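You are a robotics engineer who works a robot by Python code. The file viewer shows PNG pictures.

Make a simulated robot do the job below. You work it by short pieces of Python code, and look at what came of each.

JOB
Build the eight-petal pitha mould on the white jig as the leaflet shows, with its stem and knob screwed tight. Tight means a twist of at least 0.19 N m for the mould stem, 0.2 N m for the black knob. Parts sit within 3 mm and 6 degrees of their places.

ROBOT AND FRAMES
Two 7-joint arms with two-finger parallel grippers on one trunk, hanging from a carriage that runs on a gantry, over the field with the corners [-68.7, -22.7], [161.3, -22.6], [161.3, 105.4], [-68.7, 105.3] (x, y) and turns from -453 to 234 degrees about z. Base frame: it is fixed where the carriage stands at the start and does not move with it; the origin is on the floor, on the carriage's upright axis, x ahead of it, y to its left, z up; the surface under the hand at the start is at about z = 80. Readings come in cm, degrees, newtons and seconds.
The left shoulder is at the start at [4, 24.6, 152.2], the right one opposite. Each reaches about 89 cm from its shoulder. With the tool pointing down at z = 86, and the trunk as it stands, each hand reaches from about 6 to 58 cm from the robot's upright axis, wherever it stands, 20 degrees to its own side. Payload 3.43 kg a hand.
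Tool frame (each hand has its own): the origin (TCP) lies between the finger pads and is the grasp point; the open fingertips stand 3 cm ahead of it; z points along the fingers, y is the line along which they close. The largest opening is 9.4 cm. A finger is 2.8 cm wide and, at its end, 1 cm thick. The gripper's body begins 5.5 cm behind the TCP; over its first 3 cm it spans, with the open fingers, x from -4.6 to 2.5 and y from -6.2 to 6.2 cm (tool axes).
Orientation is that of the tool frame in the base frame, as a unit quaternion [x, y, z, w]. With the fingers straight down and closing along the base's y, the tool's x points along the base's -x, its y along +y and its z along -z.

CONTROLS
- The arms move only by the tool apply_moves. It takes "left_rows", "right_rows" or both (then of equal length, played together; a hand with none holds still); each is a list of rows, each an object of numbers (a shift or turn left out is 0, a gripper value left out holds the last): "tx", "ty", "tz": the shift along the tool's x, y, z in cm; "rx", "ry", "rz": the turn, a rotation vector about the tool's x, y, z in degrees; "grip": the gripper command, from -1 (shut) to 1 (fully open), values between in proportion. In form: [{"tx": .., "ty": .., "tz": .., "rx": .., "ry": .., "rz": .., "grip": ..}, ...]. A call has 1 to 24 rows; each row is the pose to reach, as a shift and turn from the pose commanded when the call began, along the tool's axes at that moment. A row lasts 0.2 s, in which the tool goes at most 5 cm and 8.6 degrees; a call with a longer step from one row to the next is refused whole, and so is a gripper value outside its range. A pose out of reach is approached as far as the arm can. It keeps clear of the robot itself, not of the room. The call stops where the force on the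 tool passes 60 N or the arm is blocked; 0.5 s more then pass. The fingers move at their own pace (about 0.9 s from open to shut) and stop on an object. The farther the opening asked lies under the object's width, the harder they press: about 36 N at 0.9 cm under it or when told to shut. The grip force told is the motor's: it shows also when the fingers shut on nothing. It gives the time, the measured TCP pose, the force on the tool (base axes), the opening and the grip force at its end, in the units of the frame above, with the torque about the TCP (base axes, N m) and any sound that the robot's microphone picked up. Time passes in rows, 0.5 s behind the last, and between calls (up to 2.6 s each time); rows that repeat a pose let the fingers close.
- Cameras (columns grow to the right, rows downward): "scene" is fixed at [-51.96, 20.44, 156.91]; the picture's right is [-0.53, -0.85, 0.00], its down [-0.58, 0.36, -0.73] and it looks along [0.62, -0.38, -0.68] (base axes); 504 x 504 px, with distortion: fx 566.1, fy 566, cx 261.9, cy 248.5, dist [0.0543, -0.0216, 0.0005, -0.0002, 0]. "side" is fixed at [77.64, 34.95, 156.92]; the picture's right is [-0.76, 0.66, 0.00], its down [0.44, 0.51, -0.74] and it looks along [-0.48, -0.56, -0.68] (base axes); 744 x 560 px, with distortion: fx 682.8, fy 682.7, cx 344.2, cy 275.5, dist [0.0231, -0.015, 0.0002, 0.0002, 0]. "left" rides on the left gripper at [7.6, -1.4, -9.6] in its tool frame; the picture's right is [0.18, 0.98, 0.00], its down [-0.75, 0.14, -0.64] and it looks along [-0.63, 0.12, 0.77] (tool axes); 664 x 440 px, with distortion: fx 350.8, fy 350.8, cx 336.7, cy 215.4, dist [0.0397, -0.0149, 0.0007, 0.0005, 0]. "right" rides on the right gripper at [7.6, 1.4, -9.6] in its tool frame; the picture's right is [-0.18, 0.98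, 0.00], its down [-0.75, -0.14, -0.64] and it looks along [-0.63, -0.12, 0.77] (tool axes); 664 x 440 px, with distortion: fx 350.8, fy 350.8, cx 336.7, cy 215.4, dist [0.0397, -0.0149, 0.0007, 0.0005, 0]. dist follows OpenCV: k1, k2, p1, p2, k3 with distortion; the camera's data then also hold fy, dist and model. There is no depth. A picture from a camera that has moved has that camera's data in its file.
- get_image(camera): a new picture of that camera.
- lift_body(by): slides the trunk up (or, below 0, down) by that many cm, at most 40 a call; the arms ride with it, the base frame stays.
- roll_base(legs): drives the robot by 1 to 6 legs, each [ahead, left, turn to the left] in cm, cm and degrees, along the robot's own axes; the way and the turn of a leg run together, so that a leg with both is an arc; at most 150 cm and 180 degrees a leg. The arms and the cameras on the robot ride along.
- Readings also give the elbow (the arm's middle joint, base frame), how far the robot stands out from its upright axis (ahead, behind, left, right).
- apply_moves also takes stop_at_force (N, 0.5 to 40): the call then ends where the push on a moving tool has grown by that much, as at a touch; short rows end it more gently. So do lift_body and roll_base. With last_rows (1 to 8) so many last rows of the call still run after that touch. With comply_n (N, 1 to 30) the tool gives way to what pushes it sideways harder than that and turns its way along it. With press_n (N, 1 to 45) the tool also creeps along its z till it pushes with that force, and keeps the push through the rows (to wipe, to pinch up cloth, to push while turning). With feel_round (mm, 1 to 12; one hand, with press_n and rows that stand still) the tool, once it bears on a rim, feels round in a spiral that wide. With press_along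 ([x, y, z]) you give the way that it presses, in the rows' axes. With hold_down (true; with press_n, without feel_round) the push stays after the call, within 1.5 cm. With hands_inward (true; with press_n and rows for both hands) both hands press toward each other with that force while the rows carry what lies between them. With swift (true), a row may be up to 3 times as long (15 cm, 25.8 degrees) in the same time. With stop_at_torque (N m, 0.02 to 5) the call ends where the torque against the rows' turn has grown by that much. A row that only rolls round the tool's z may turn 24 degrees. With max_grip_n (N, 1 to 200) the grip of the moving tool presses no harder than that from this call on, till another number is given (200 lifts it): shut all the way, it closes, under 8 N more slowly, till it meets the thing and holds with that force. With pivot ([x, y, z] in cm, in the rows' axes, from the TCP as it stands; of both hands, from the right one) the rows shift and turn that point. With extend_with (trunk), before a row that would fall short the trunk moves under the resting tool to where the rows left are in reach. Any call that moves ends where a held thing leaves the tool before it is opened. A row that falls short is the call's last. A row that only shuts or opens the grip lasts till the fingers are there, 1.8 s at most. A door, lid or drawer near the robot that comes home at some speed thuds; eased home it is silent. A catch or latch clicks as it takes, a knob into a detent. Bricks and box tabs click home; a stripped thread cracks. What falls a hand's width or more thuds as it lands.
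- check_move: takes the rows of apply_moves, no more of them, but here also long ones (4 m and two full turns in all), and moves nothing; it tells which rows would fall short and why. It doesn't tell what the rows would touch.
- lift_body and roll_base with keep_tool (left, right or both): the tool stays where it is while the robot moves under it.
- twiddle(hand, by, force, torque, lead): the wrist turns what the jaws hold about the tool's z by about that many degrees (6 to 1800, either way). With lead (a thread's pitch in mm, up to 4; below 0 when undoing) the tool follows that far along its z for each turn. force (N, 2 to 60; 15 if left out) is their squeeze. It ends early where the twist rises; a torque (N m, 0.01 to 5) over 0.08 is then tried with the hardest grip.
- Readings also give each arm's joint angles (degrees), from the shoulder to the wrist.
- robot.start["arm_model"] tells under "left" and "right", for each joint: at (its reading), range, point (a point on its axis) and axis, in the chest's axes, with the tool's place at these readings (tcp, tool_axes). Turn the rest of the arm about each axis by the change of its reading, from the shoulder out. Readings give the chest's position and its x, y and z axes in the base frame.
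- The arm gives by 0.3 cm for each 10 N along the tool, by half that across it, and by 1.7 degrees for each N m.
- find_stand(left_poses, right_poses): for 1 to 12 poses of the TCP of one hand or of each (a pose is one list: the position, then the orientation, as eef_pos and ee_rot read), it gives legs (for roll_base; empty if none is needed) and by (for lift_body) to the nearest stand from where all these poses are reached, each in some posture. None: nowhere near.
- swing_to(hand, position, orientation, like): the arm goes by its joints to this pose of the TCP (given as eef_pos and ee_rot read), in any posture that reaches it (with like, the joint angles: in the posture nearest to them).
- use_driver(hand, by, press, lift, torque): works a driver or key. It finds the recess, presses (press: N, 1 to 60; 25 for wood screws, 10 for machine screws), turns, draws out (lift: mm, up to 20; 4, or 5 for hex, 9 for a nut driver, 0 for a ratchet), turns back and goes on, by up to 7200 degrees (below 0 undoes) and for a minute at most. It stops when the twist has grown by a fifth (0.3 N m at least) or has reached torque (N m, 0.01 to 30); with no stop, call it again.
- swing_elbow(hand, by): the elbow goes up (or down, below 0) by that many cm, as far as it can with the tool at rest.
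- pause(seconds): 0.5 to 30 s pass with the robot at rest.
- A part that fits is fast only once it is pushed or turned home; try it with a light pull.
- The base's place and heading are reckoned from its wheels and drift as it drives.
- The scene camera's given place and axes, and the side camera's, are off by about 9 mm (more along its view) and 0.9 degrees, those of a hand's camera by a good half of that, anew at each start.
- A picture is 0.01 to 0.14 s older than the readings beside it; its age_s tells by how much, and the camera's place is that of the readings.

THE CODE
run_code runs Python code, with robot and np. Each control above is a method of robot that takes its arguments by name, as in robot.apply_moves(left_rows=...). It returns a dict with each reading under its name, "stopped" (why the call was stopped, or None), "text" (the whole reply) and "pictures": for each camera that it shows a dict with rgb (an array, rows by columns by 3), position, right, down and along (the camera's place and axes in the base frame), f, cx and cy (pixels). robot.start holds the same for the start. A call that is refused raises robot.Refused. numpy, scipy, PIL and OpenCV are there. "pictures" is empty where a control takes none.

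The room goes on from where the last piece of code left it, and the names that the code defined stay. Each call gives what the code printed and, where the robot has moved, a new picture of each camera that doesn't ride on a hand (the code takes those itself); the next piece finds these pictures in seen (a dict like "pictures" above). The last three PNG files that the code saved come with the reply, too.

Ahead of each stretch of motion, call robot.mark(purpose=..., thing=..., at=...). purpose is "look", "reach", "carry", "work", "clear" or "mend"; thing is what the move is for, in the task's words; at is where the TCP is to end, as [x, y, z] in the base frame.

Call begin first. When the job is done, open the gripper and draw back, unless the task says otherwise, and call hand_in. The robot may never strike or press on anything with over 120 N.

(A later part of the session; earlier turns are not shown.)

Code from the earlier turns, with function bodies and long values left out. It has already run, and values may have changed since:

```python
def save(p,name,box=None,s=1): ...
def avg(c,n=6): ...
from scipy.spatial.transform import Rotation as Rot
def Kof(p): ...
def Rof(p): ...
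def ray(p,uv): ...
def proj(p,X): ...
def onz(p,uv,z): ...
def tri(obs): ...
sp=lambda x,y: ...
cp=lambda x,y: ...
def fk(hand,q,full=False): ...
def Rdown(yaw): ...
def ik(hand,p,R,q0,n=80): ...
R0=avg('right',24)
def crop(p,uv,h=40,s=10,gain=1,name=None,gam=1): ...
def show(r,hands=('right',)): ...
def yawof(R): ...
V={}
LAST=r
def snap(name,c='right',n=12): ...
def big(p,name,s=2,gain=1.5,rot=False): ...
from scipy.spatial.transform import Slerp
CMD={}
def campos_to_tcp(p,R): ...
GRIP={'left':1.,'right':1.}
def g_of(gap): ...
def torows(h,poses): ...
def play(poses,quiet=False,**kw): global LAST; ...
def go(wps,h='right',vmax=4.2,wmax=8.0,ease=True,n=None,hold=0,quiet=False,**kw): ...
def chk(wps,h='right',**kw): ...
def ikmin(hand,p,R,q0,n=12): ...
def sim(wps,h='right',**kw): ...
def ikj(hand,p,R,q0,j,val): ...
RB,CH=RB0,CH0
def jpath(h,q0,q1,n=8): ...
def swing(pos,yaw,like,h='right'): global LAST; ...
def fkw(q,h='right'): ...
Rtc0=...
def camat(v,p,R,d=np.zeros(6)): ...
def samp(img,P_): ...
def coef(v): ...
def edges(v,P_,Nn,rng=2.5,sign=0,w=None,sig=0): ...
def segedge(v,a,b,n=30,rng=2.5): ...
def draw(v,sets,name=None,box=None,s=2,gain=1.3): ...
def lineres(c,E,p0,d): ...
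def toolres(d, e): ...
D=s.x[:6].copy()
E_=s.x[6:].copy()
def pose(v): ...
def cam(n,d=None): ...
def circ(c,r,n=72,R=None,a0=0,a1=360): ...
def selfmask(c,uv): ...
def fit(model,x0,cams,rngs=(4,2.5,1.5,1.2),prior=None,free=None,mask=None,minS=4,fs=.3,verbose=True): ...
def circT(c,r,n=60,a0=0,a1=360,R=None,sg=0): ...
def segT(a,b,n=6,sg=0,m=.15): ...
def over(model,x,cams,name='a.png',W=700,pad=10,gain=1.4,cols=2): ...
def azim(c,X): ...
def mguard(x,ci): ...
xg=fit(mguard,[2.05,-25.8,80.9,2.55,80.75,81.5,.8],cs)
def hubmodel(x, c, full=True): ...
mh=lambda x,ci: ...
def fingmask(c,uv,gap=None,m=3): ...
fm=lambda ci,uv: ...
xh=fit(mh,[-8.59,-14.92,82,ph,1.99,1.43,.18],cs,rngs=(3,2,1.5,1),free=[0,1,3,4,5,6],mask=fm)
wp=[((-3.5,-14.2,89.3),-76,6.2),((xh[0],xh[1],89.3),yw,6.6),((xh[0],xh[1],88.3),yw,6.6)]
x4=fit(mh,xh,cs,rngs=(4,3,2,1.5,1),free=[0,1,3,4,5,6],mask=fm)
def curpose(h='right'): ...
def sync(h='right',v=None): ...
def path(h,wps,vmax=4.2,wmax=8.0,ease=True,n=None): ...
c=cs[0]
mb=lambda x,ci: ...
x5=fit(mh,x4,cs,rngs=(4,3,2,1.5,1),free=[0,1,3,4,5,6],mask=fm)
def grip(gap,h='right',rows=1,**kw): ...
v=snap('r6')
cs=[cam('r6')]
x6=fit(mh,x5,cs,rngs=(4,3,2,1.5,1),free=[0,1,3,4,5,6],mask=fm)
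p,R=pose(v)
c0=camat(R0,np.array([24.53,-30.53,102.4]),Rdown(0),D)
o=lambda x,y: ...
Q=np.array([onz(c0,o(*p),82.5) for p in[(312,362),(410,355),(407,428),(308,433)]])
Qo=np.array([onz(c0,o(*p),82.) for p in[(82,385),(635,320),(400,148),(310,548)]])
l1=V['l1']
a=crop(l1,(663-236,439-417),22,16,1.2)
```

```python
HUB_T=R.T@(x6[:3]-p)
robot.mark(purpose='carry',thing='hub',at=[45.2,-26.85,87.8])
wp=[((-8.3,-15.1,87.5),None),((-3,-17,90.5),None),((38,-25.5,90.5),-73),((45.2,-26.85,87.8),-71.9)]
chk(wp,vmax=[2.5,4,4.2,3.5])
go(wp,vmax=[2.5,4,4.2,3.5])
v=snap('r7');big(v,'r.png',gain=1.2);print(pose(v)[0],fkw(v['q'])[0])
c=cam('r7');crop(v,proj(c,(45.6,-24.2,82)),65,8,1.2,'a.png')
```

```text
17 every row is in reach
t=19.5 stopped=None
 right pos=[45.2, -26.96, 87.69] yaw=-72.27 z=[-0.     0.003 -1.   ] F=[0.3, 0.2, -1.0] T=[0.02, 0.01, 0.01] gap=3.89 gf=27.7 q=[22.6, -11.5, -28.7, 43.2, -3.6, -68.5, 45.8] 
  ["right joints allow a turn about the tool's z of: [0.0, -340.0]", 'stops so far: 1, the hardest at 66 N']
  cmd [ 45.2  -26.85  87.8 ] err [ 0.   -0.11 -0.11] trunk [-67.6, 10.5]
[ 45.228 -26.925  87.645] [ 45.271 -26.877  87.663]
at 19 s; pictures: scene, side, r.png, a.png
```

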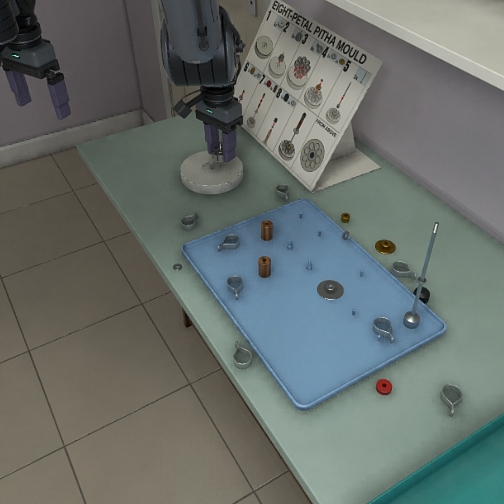

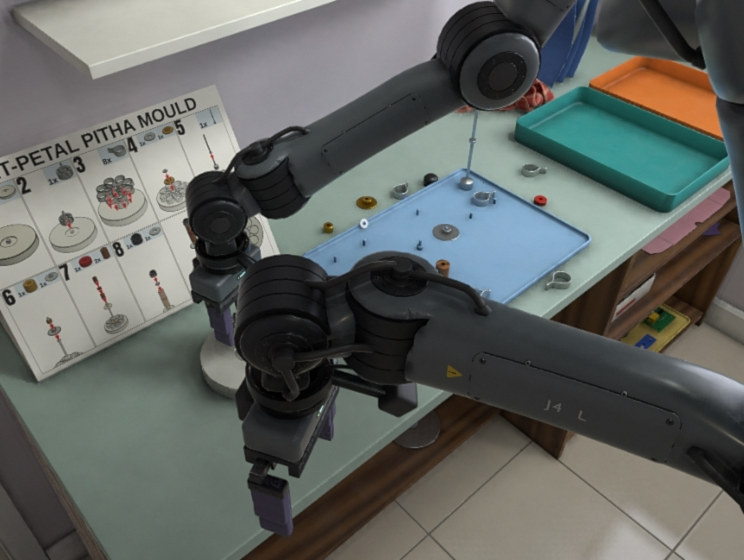

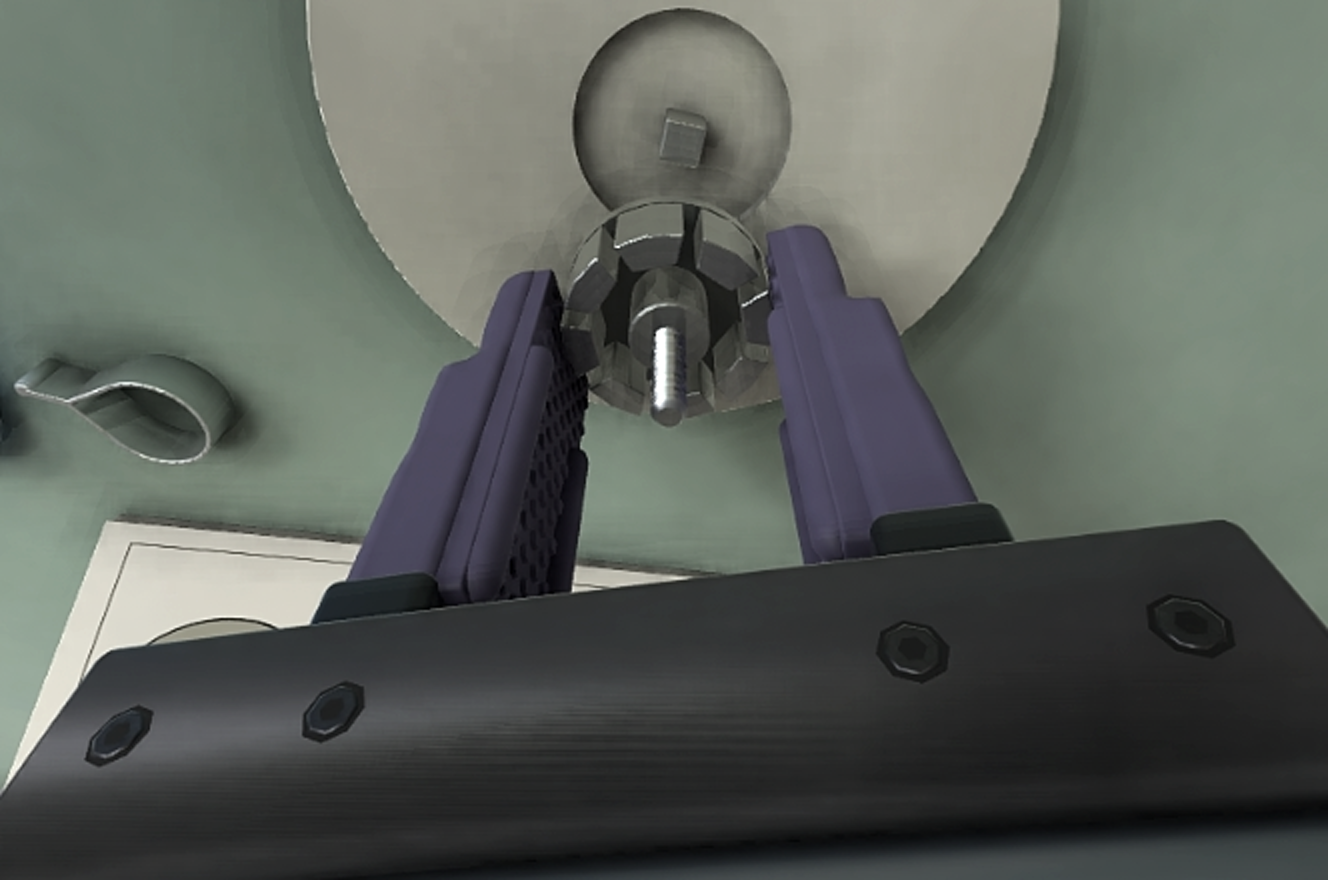

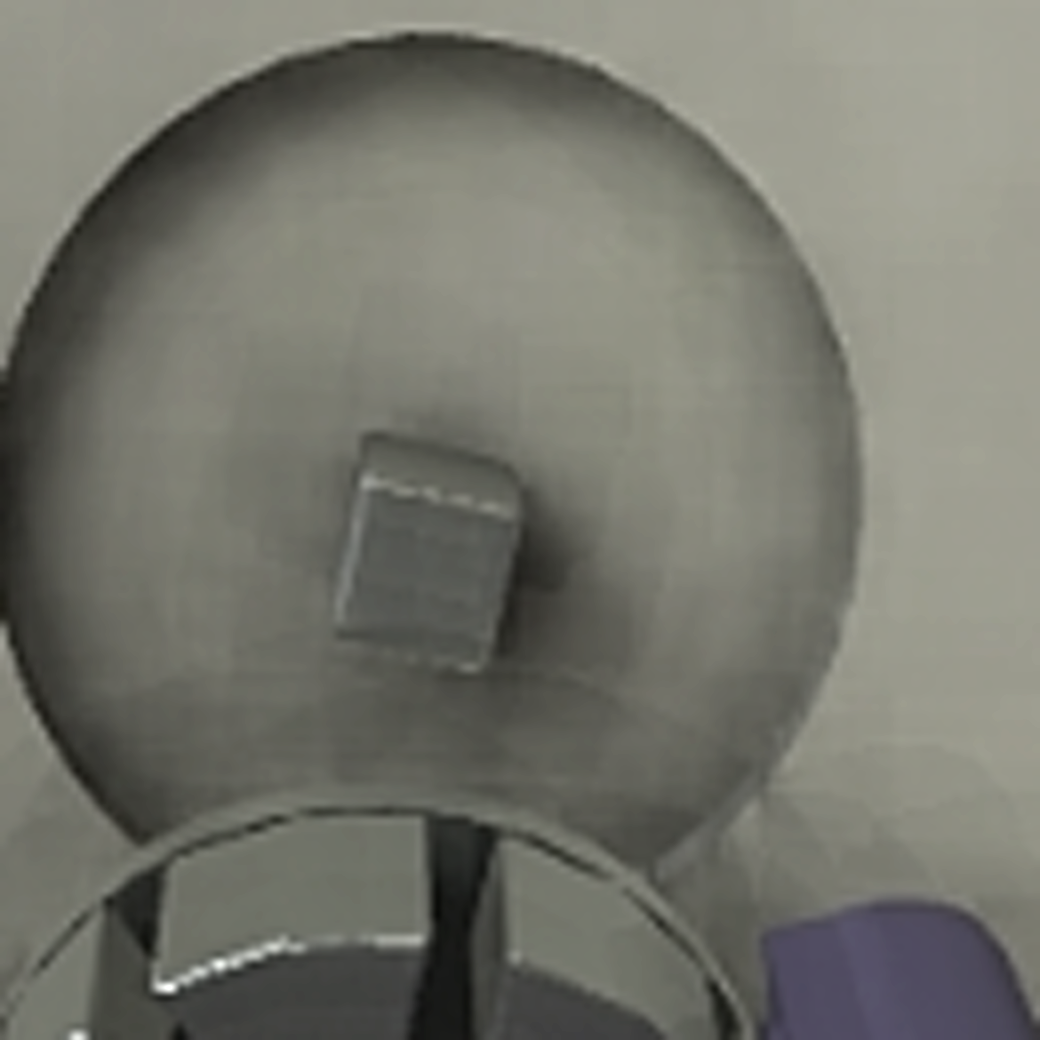

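```python
cs=[cam('r7'),c0]
def sq(c,half,ang,n=7):
    o=[];P_=[np.array(c)+half*np.sqrt(2)*np.array([np.cos(a),np.sin(a),0]) for a in np.radians(ang+45+90*np.arange(4))]
    return [segT(P_[i],P_[(i+1)%4],n) for i in range(4)]
def mj(x,ci):
    cx,cy=(x[0],x[1]) if ci==0 else (x[5],x[6]);a=azim(cs[ci],(cx,cy))
    return [circT((cx,cy,x[2]),x[3],60,a-100,a+100),circT((cx,cy,x[2]),x[4],120,a+75,a+285)]
def jm(ci,uv):
    ok=fingmask(cs[ci],uv)
    if ci==0: ok&=np.linalg.norm(uv-np.array([333,155]),axis=1)>60
    return ok
pc=onz(cs[0],(341,60),82.2);print(pc,np.linalg.norm(onz(cs[0],(529,10),82.2)-pc),np.linalg.norm(onz(cs[0],(153,10),82.2)-pc))
xj=fit(mj,[pc[0],pc[1],82.2,2.17,7.0,45.65,-24.15],cs,rngs=(8,5,3,2,1.2),mask=jm);over(mj,xj,cs)
for d in (30,60,120,170,-60,-120,-200):
    print(d,robot.check_move(right_rows=[dict(rz=d*k/8) for k in range(1,9)])['text'])
```

```text
[ 45.082 -24.029  82.2  ] 6.89488788930102 6.917671150603663
fit [ 45.121 -24.406  81.906   2.204   7.135  45.965 -24.178] n 283 med 0.123
30 every row is in reach
60 every row is in reach
120 every row is in reach
170 right hand would fall short: row 7, 8 (row 7: the arm would meet the robot's body; short by 0.0 cm and 22.0 degrees; another posture of the arm reaches the last pose; with extend_with the robot looks for a place from which the rows are in reach)
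-60 every row is in reach
-120 every row is in reach
-200 every row is in reach
at 19 s; pictures: scene, side, a.png
```

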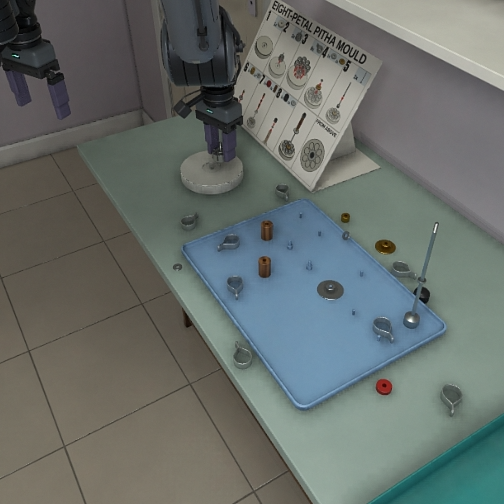

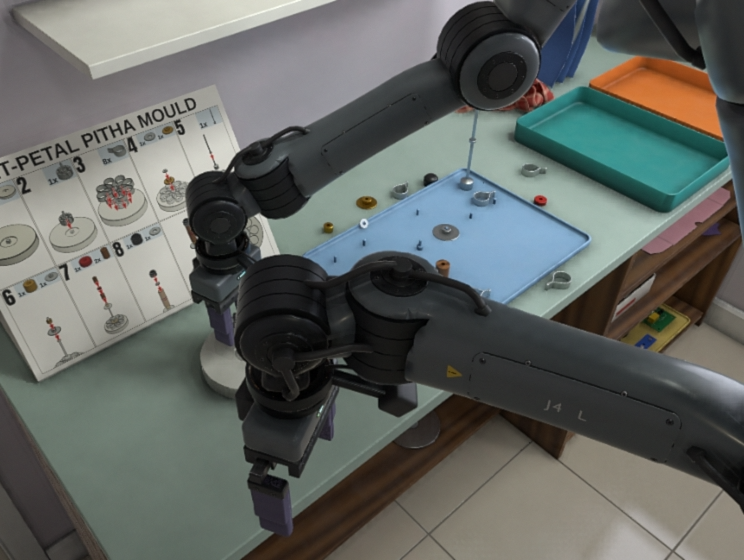

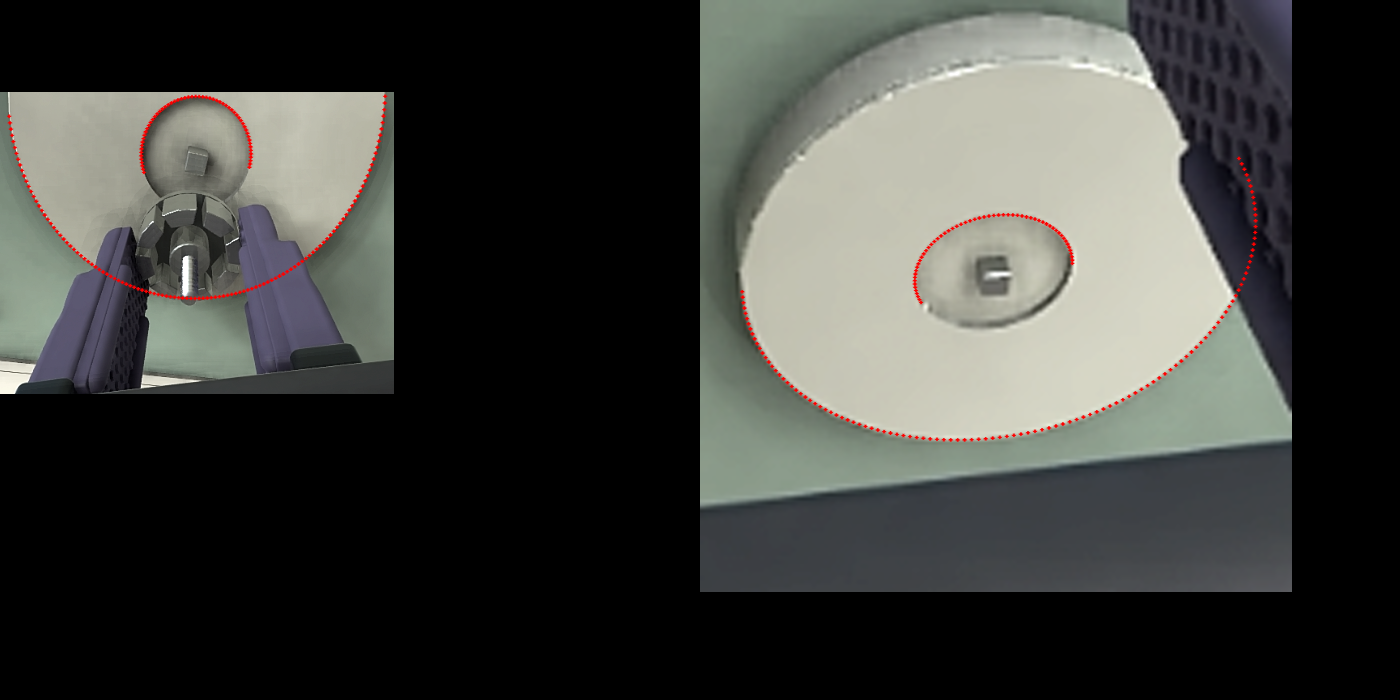

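```python
cs=[cam('r7')]
mp=lambda x,ci:sq((x[0],x[1],x[2]),x[3],x[4])
xp=fit(mp,[xj[0],xj[1],82.3,.39,-4.4],cs,rngs=(3,2,1.2),free=[2,3,4],minS=2);xp2=fit(mp,xp,cs,rngs=(1.5,1.2),free=[0,1,3,4],minS=2);a=over(mp,xp,cs,None)
p,R=pose(V['r7'])
# hub in tool frame again
ctool=lambda v:camat(v,np.zeros(3),Rdown(0),D)   # tool at origin, pointing down, yaw 0
coef(V['r6']);cs=[ctool(V['r6']),ctool(V['r7'])]
mhh=lambda x,ci:hubmodel(x,None)
for k in (0,1):
    xt=fit(mhh,[-.151,-.018,-2.014,22.5,1.984,1.427,.167],[cs[k]],rngs=(2,1.5,1),free=[0,1,3,4,5,6],mask=lambda ci,uv:fingmask(cs[k],uv,m=1))
b=over(mhh,xt,[cs[1]],None);save(np.hstack([a,b]),'a.png')
```

```text
fit [ 45.121 -24.406  82.491   0.383  -2.938] n 25 med 0.227
fit [ 45.139 -24.398  82.491   0.374  -5.335] n 28 med 0.087
fit [-0.151 -0.018 -2.014 22.553  1.983  1.426  0.167] n 99 med 0.192
fit [-0.124 -0.013 -2.014 22.584  1.958  1.456  0.178] n 93 med 0.209
at 19 s; pictures: a.png
```

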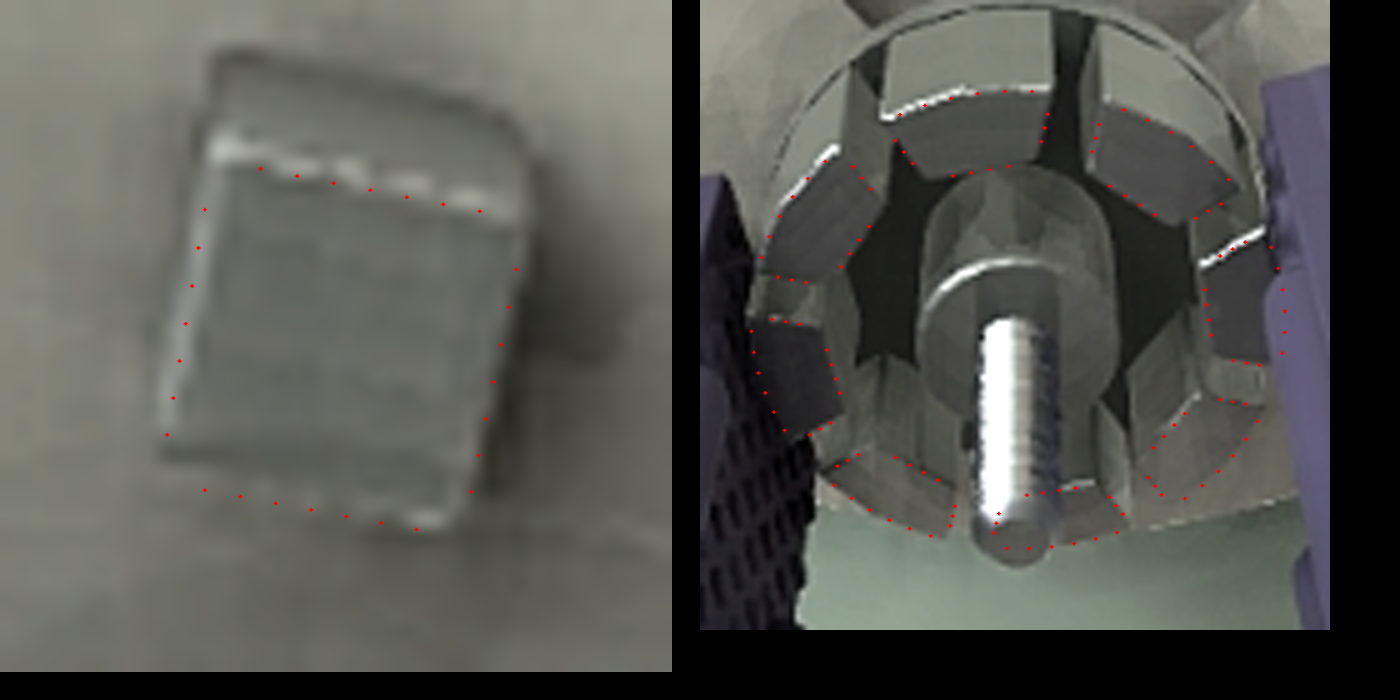

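```python
HUB_T=np.array([.14,-.016,2.014]);JIG=xj[:3].copy();JR=xj[4]
sync('right','r7')
yw=-4.5-22.55-45;R=Rdown(yw);t=np.r_[JIG[:2]-(R@HUB_T)[:2],86.4];print(t)
robot.mark(purpose='carry',thing='hub',at=[float(t[0]),float(t[1]),85.2])
go([(t+[0,-.3,.5],yw),(t,yw)],vmax=1.2)
v=snap('r8');big(v,'r.png',gain=1.2)
def jigrim(n,x0=None,extra=None,free=(0,1,3)):
    c=cam(n)
    m=lambda x,ci:[circT(x[:3],x[3],240)]
    return fit(m,np.r_[JIG,JR] if x0 is None else x0,[c],rngs=(6,4,2,1.2),free=list(free),mask=lambda ci,uv:fingmask(c,uv)&(extra(uv) if extra else True))
xx=jigrim('r8',extra=lambda uv:np.linalg.norm(uv-[333,155],axis=1)>62);p,R=pose(v);print(p,'hub',p+R@HUB_T,'off',(p+R@HUB_T-xx[:3]))
xx=jigrim('r8',extra=lambda uv:np.linalg.norm(uv-[333,155],axis=1)>62,free=(0,1,2));print('off',(p+R@HUB_T-xx[:3]))
```

```text
[ 45.18  -24.535  86.4  ]
t=20.6 stopped=None
 right pos=[45.1, -24.65, 86.52] yaw=-71.77 z=[-0.003 -0.    -1.   ] F=[0.1, 0.3, -1.3] T=[0.02, -0.02, -0.03] gap=3.89 gf=27.6 q=[21.7, -10.3, -33.2, 43.1, -9.1, -66.7, 53.9] 
  ["right joints allow a turn about the tool's z of: [0.0, -340.0]", 'stops so far: 1, the hardest at 66 N']
  cmd [ 45.18  -24.535  86.4  ] err [-0.08  -0.115  0.12 ] trunk [-67.6, 10.5]
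fit [ 45.106 -24.46   81.906   7.122] n 118 med 0.201
[ 45.06  -24.589  86.428] hub [ 44.993 -24.461  84.415] off [-0.112 -0.     2.509]
fit [ 45.108 -24.474  81.88    7.135] n 118 med 0.201
off [-0.114  0.013  2.535]
at 21 s; pictures: scene, side, r.png
```

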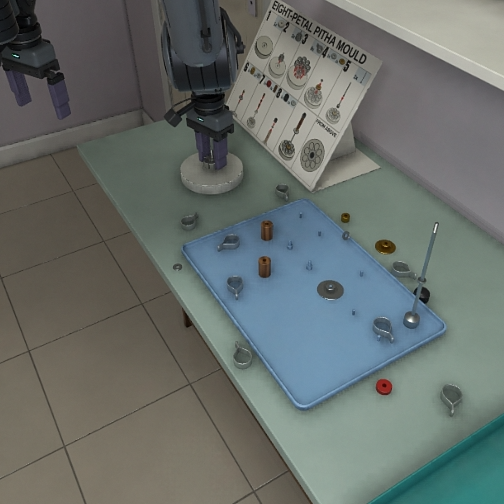

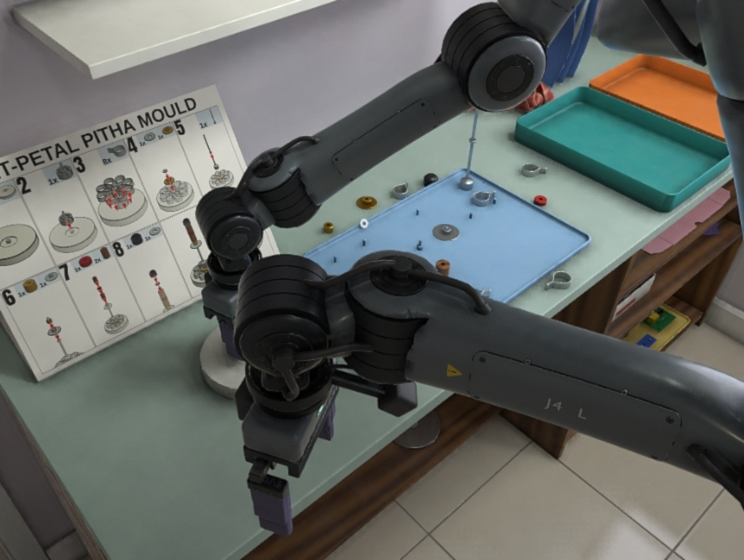

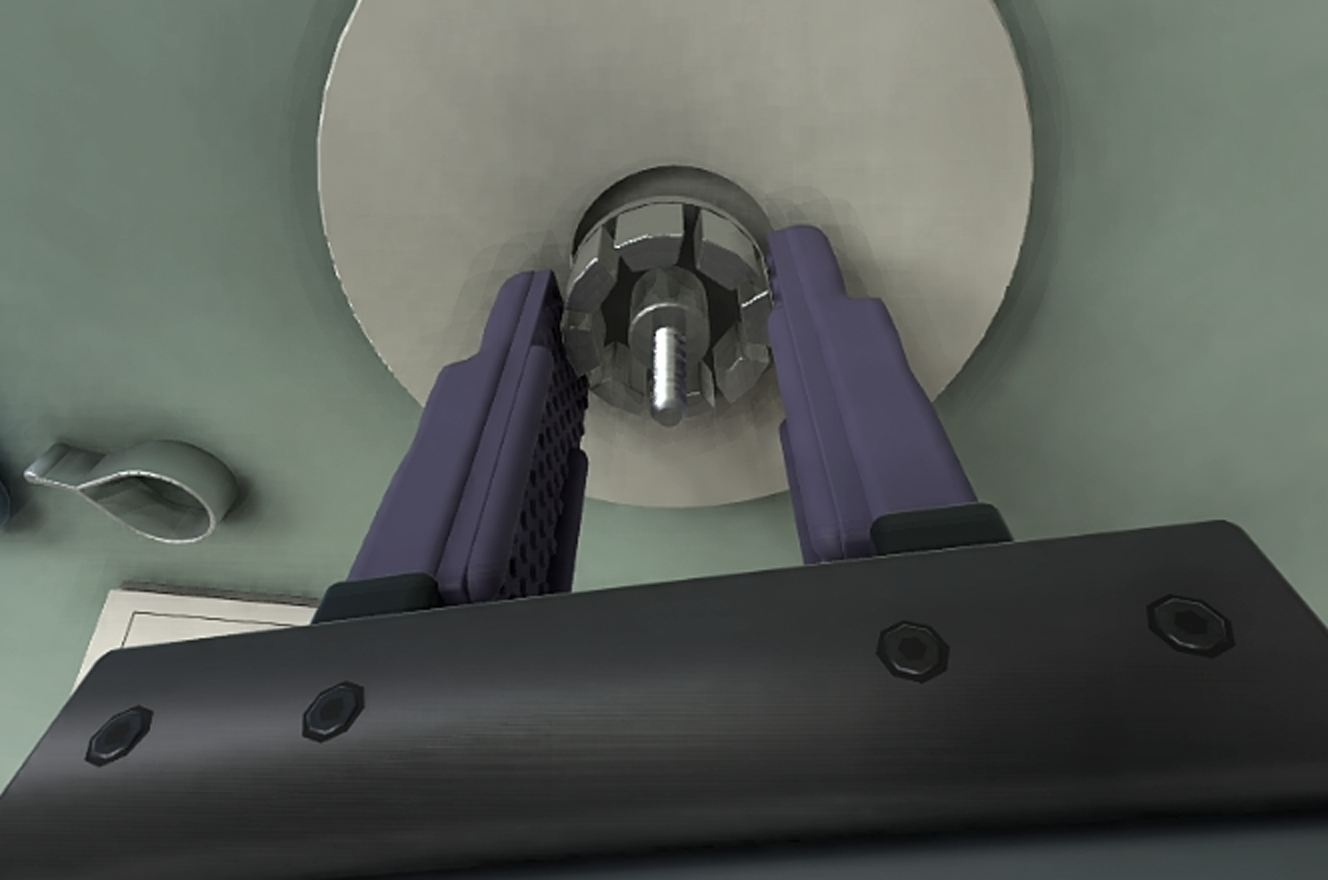

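```python
def rel(d,dyaw=0,h='right'):
    p,R=CMD[h];return (p+np.array(d,float),Rot.from_euler('z',dyaw,degrees=True).as_matrix()@R)
go([rel([.11,0,-.2]),rel([.11,0,-1.4])],vmax=.25,ease=False,stop_at_force=4)
v=snap('r9');big(v,'r.png',gain=1.2)
xx=jigrim('r9',extra=lambda uv:np.linalg.norm(uv-[333,155],axis=1)>62,free=(0,1,2));p,R=pose(v);print(p,'off',(p+R@HUB_T-xx[:3]))
```

```text
t=21.5 stopped=stopped in row 2 (right hand): the force on the tool changed by as much as was asked; the commanded pose now lies on the row's line, as far along as the tool got
 right pos=[45.28, -24.81, 86.45] yaw=-71.77 z=[ 0.  0. -1.] F=[-0.4, 0.3, 0.9] T=[0.02, -0.01, -0.05] gap=3.89 gf=27.8 q=[22.1, -10.6, -33.1, 42.3, -8.9, -66.4, 53.7] 
  ["right joints allow a turn about the tool's z of: [0.0, -340.0]", 'stops so far: 1, the hardest at 66 N', "stopped in row 2 (right hand): the force on the tool changed by as much as was asked; the commanded pose now lies on the row's line, as far along as the tool got"]
  cmd [ 45.28 -24.81  86.45] err [0. 0. 0.] trunk [-67.6, 10.5]
fit [ 45.119 -24.488  81.885   7.135] n 117 med 0.245
[ 45.2   -24.676  86.37 ] off [ 0.018 -0.059  2.471]
at 22 s; pictures: scene, side, r.png
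```

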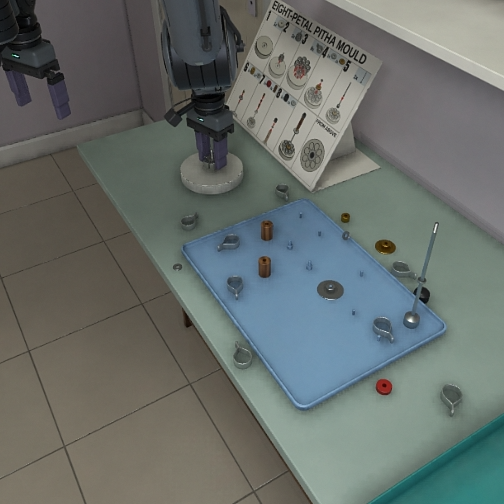

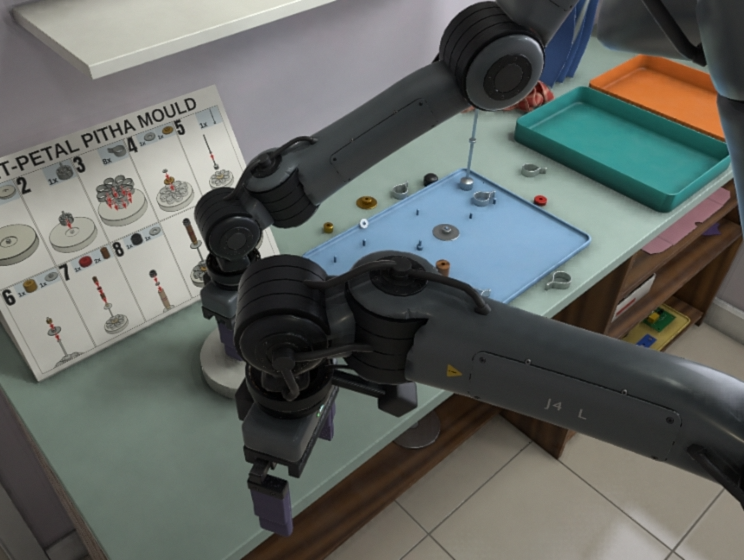

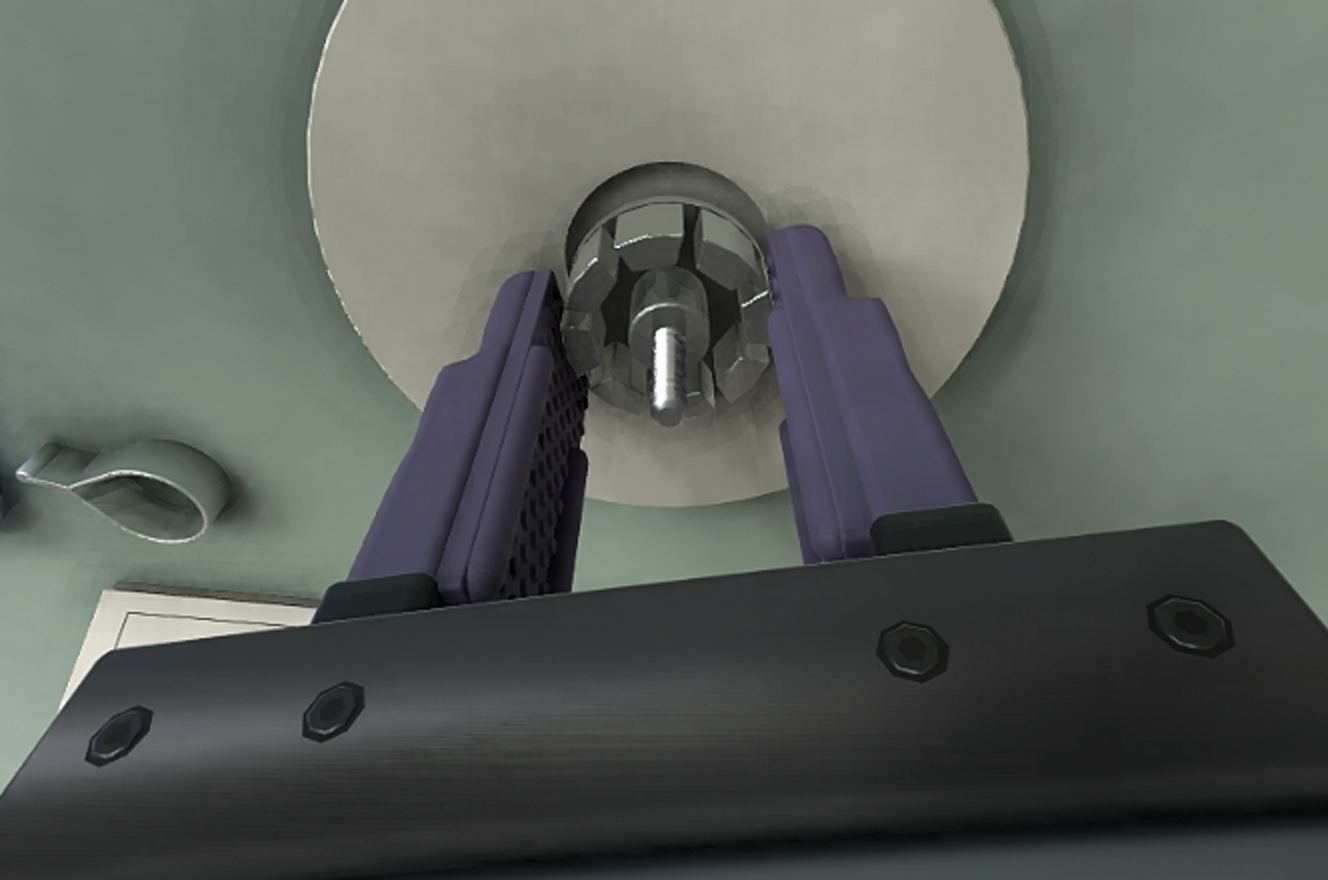

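```python
R0['pose']=(np.array([24.53,-30.53,102.4]),Rdown(0.0))
V['r0']=R0
names=['r0','r1','r2','r3','r4','r5','r7','r8','r9'];PO={n:pose(V[n]) for n in names}
for n in names: coef(V[n])
# x: D(6) E(6) jig(x,y,z,rin,rout) guard(x,y,z,r) hub(x,y,z,ph,R,ri,hs) hub0(x,y,ph) + per view 6
def unpack(x): return x[:6],x[6:12],x[12:17],x[17:21],x[21:28],x[28:31],x[31:].reshape(-1,6)
def bcams(x):
    d,e,j,g,h,h0,pv=unpack(x)
    return [camat(V[n],PO[n][0]+pv[i,:3],Rot.from_rotvec(pv[i,3:],degrees=True).as_matrix()@PO[n][1],d) for i,n in enumerate(names)]
C00=bcams(np.r_[D,np.zeros(25+6*len(names))])
def bmodel(x,ci):
    d,e,j,g,h,h0,pv=unpack(x);n=names[ci];o=[]
    if n in('r0','r7','r8','r9'):
        a=azim(C00[ci],JIG);w=100 if n in('r0','r7') else 55
        o+=[circT(j[:3],j[3],40,a-w,a+w),circT(j[:3],j[4],120,a+(75 if n=='r0' else 40),a+(285 if n=='r0' else 320))]
    if n in('r1','r2'):
        a=azim(C00[ci],xg);o+=[circT(g[:3],g[3],50,a+60,a+300)]
    if n in('r3','r4','r5'): 
        m=hubmodel(h,None);o+=[(np.vstack([k[0] for k in m]),np.vstack([k[1] for k in m]),0)]
    if n=='r2':
        m=hubmodel(np.r_[h0[:2],h[2],h0[2],h[4:]],None);o+=[(np.vstack([k[0] for k in m]),np.vstack([k[1] for k in m]),0)]
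    return o
def bprior(x):
    d,e,j,g,h,h0,pv=unpack(x);w=np.tile([.06]*3+[.1]*3,(len(names),1));w[0,:2]=1;w[0,5]=1
    return np.r_[toolres(d,e),(pv/w).ravel()]
def bmask(ci,uv):
    ok=fingmask(C00[ci],uv)
    if names[ci] in('r7','r8','r9'): ok&=np.linalg.norm(uv-np.array([333,155]),axis=1)>58
    return ok
x0=np.r_[D,E_,45.12,-24.44,81.9,2.2,7.13,xg[:4],-8.55,-15,82,-11.6,1.98,1.43,.17,-3.02,-13.79,37.8,np.zeros(6*len(names))];x0[31:33]=[-.85,-.25]
import time;t0=time.time()
xB=fit(bmodel,x0,bcams,rngs=(4,2,1.3),prior=lambda x:bprior(x)*2,mask=bmask,verbose=False)
for a in unpack(xB):print(a)
print(time.time()-t0,np.median(np.abs(fit.res)))
```

```text
[-0.692 -0.168  0.559  0.269  0.488 -0.237]
[-5.499 -6.319  2.092  3.817  1.347  4.705]
[ 45.096 -24.352  82.045   2.167   7.034]
[  2.02  -25.735  80.635   2.398]
[ -8.573 -15.019  81.928 -11.464   1.982   1.434   0.172]
[ -2.994 -13.752  37.948]
[[-0.403 -0.159 -0.003 -0.014  0.006 -0.026]
 [-0.024 -0.008  0.007 -0.009  0.019 -0.   ]
 [ 0.024  0.008 -0.005  0.018 -0.007  0.013]
 [ 0.002  0.007  0.006  0.006  0.007 -0.015]
 [ 0.006 -0.009 -0.017  0.006 -0.003  0.018]
 [-0.11   0.001  0.005  0.004  0.002 -0.004]
 [-0.004 -0.019 -0.051  0.003  0.007  0.001]
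 [ 0.006  0.006  0.012 -0.045 -0.009 -0.   ]
 [-0.001  0.009  0.006  0.001  0.02  -0.   ]]
75.47343158721924 0.09390888160291697
at 22 s; pictures: none, as the robot has not moved
```

```python
D=xB[:6].copy();E_=xB[6:12].copy();JIG=xB[12:15].copy();JR=xB[16];HP=xB[25:28].copy()
def ctool(v):
    v=V[v] if isinstance(v,str) else v;coef(v);return camat(v,np.zeros(3),Rdown(0),D)
for n in ('r6','r9'):
    c=ctool(n);xt=fit(mhh,np.r_[-.12,-.05,81.93-84.03,22.5,HP],[c],rngs=(3,2,1.2),free=[0,1,3],mask=lambda ci,uv:fingmask(c,uv,m=1))
    xt2=fit(mhh,xt,[c],rngs=(1.2,),free=[0,1,2,3],mask=lambda ci,uv:fingmask(c,uv,m=1))
    mb=lambda x,ci:[circT((xt[0],xt[1],x[0]),2.0,30,180-60,180+60)];fit(mb,[-3.7],[c],rngs=(3,2,1))
    if n=='r6':HUB_T=Rdown(0).T@xt[:3]
xx=jigrim('r9',extra=lambda uv:np.linalg.norm(uv-[333,155],axis=1)>62,free=(0,1,2));p,R=pose(V['r9']);print(p,'off',(p+R@HUB_T-xx[:3]),R.T@(p+R@HUB_T-xx[:3]))
cs=[cam('r7')];x7=jigrim('r7',extra=lambda uv:np.linalg.norm(uv-[333,155],axis=1)>62,free=(0,1,2))
xp=fit(mp,[x7[0],x7[1],82.6,.39,-4.4],cs,rngs=(3,2,1.2),free=[2,3,4],minS=2)
```

```text
fit [-0.088 -0.032 -2.1   22.685  1.982  1.434  0.172] n 101 med 0.228
fit [-0.097 -0.031 -2.085 22.678  1.982  1.434  0.172] n 102 med 0.232
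fit [-3.735] n 25 med 0.075
fit [-0.079 -0.03  -2.1   22.703  1.982  1.434  0.172] n 100 med 0.276
fit [-0.057 -0.033 -2.137 22.718  1.982  1.434  0.172] n 99 med 0.243
fit [-3.342] n 24 med 0.262
fit [ 45.103 -24.35   82.046   7.034] n 116 med 0.161
[ 45.2   -24.676  86.37 ] off [ 0.035 -0.252  2.224] [-0.248 -0.049 -2.224]
fit [ 45.101 -24.334  82.098   7.034] n 78 med 0.125
fit [ 45.101 -24.334  82.716   0.376  -2.888] n 25 med 0.207
at 22 s; pictures: none, as the robot has not moved
```

```python
sync('right','r9')
ps=[(*rel([-.02,.12,.15]),GRIP['right']),(*rel([-.035,.25,.15]),GRIP['right'])]+[(*rel([-.035,.25,z]),GRIP['right']) for z in(.1,-.05,-.25,-.5,-.75,-1.0,-1.2)]
play({'right':ps},stop_at_force=5)
def huboff(n):
    v=snap(n);xx=jigrim(n,extra=lambda uv:np.linalg.norm(uv-[333,155],axis=1)>62,free=(0,1,2));p,R=pose(v);print(p,'off',(p+R@HUB_T-xx[:3]))
huboff('r10');big(V['r10'],'r.png',gain=1.2)
```

```text
t=24.1 stopped=stopped in row 9 (right hand): the force on the tool changed by as much as was asked; the commanded pose now lies on the row's line, as far along as the tool got
 right pos=[45.14, -24.39, 85.67] yaw=-71.77 z=[ 0.002 -0.001 -1.   ] F=[-1.0, -0.2, -0.1] T=[0.07, 0.02, -0.01] gap=3.89 gf=27.8 q=[23.3, -10.4, -34.9, 39.5, -11.5, -63.7, 57.5] 
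  ["right joints allow a turn about the tool's z of: [0.0, -290.0]", 'stops so far: 1, the hardest at 66 N', "stopped in row 9 (right hand): the force on the tool changed by as much as was asked; the commanded pose now lies on the row's line, as far along as the tool got"]
  cmd [ 45.14 -24.39  85.67] err [0. 0. 0.] trunk [-67.8, 10.3]
fit [ 45.072 -24.343  82.017   7.034] n 121 med 0.162
[ 45.155 -24.352  85.538] off [0.029 0.062 1.421]
at 24 s; pictures: scene, side, r.png
```

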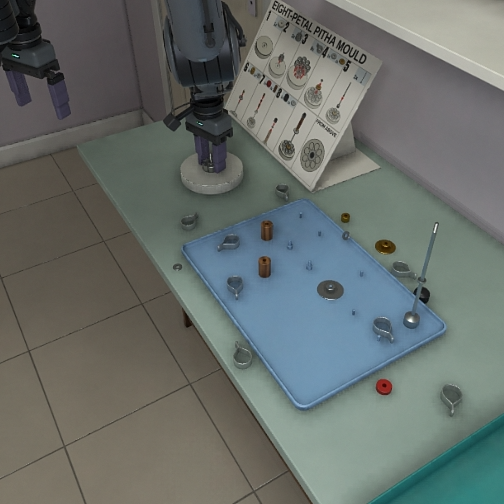

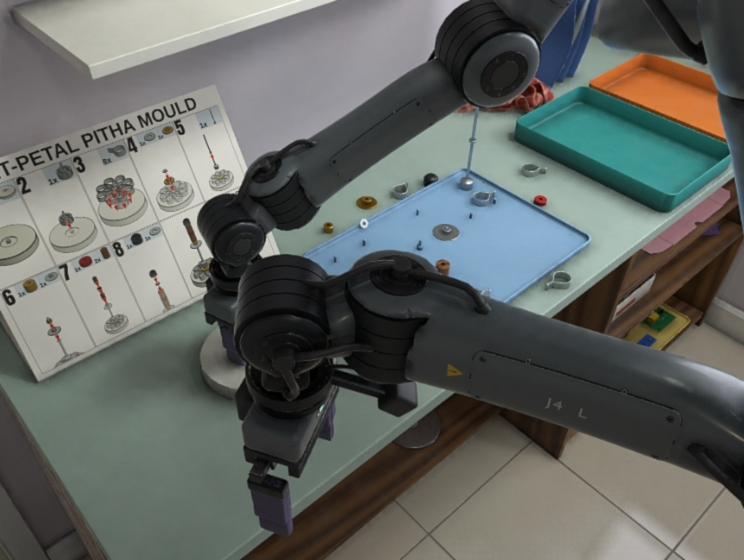

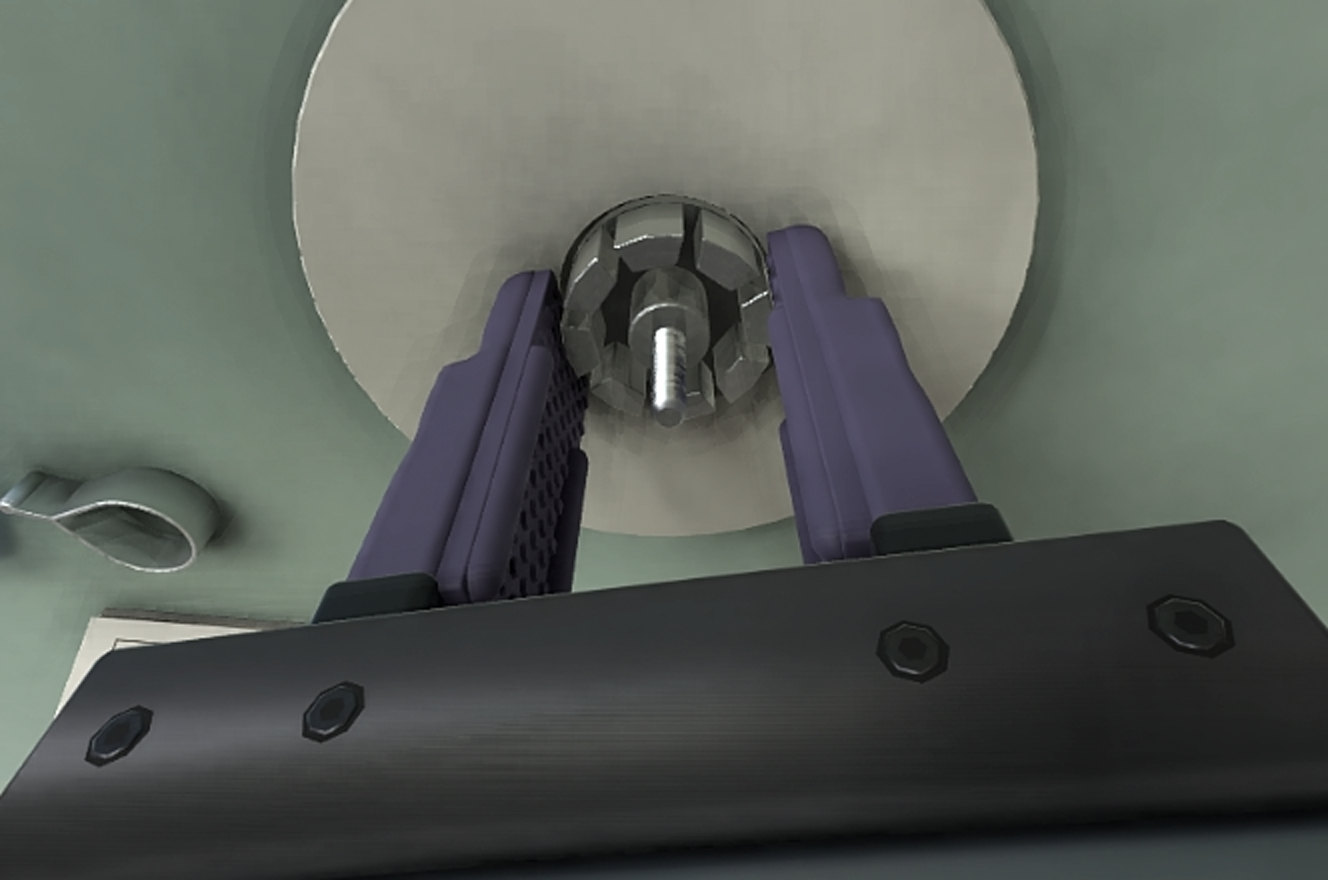

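```python
def trunkdz(r): 
    a=r['trunk travel left (down, up)'];return ((-67.5-a[0])+(10.6-a[1]))/2
def fkw(q,h='right',dz=0):
    p,R=fk(h,q);return RB@p+CH+np.array([0,0,dz]),RB@R
_snap=snap
def snap(name,c='right',n=12):
    v=_snap(name,c,n);v['dz']=trunkdz(LAST);return v
def pose(v):
    if 'pose' in v: return v['pose']
    p,R=fkw(v['q'],v['cam'],v.get('dz',0));Rq=Rot.from_quat(v['quat']).as_matrix();Rc=Rof(v)@Rtc0.T
    Rm=Rot.from_matrix([Rq,Rc]).mean().as_matrix()
    return np.average([p,v['tcp'],campos_to_tcp(v,Rm)],0,[2,1,1]),Rm
def curpose(h='right'):
    r=LAST;pf,Rf=fkw(r[h+'_joint angles'],h,trunkdz(r));Rq=Rot.from_quat(r[h+'_ee_rot']).as_matrix()
    return (2*pf+np.array(r[h+'_eef_pos']))/3,Rot.from_matrix([Rq,Rq,Rf]).mean().as_matrix()
V['r10']['dz']=trunkdz(LAST)
robot.mark(purpose='work',thing='hub',at=[45.15,-24.35,85.6])
p,R=CMD['right'];play({'right':[(p,R,GRIP['right'])]*4},press_n=10)
huboff('r11')
c=ctool('r11');xt=fit(mhh,xt,[c],rngs=(3,2,1.2),free=[0,1,2,3],mask=lambda ci,uv:fingmask(c,uv,m=1))
for n,uv in (('r7',(75,210)),('r8',(78,252)),('r10',(66,268))): print(onz(cam(n),uv,81.3))
```

```text
t=25.2 stopped=None
 right pos=[45.15, -24.4, 85.67] yaw=-71.77 z=[ 0.002 -0.001 -1.   ] F=[-2.1, 1.9, 6.7] T=[0.05, 0.02, 0.01] gap=3.89 gf=27.5 q=[23.3, -10.5, -34.9, 39.3, -11.5, -63.7, 57.4] 
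  ["right joints allow a turn about the tool's z of: [0.0, -280.0]", 'stops so far: 1, the hardest at 66 N']
  cmd [ 45.15 -24.4   85.67] err [0. 0. 0.] trunk [-67.8, 10.3]
fit [ 45.069 -24.277  82.14    7.034] n 120 med 0.158
[ 45.153 -24.293  85.656] off [0.028 0.056 1.416]
fit [-0.066 -0.032 -2.116 22.646  1.982  1.434  0.172] n 100 med 0.264
[ 31.69  -34.068  81.3  ]
[ 31.725 -33.932  81.3  ]
[ 31.502 -34.193  81.3  ]
at 25 s; pictures: scene, side
```

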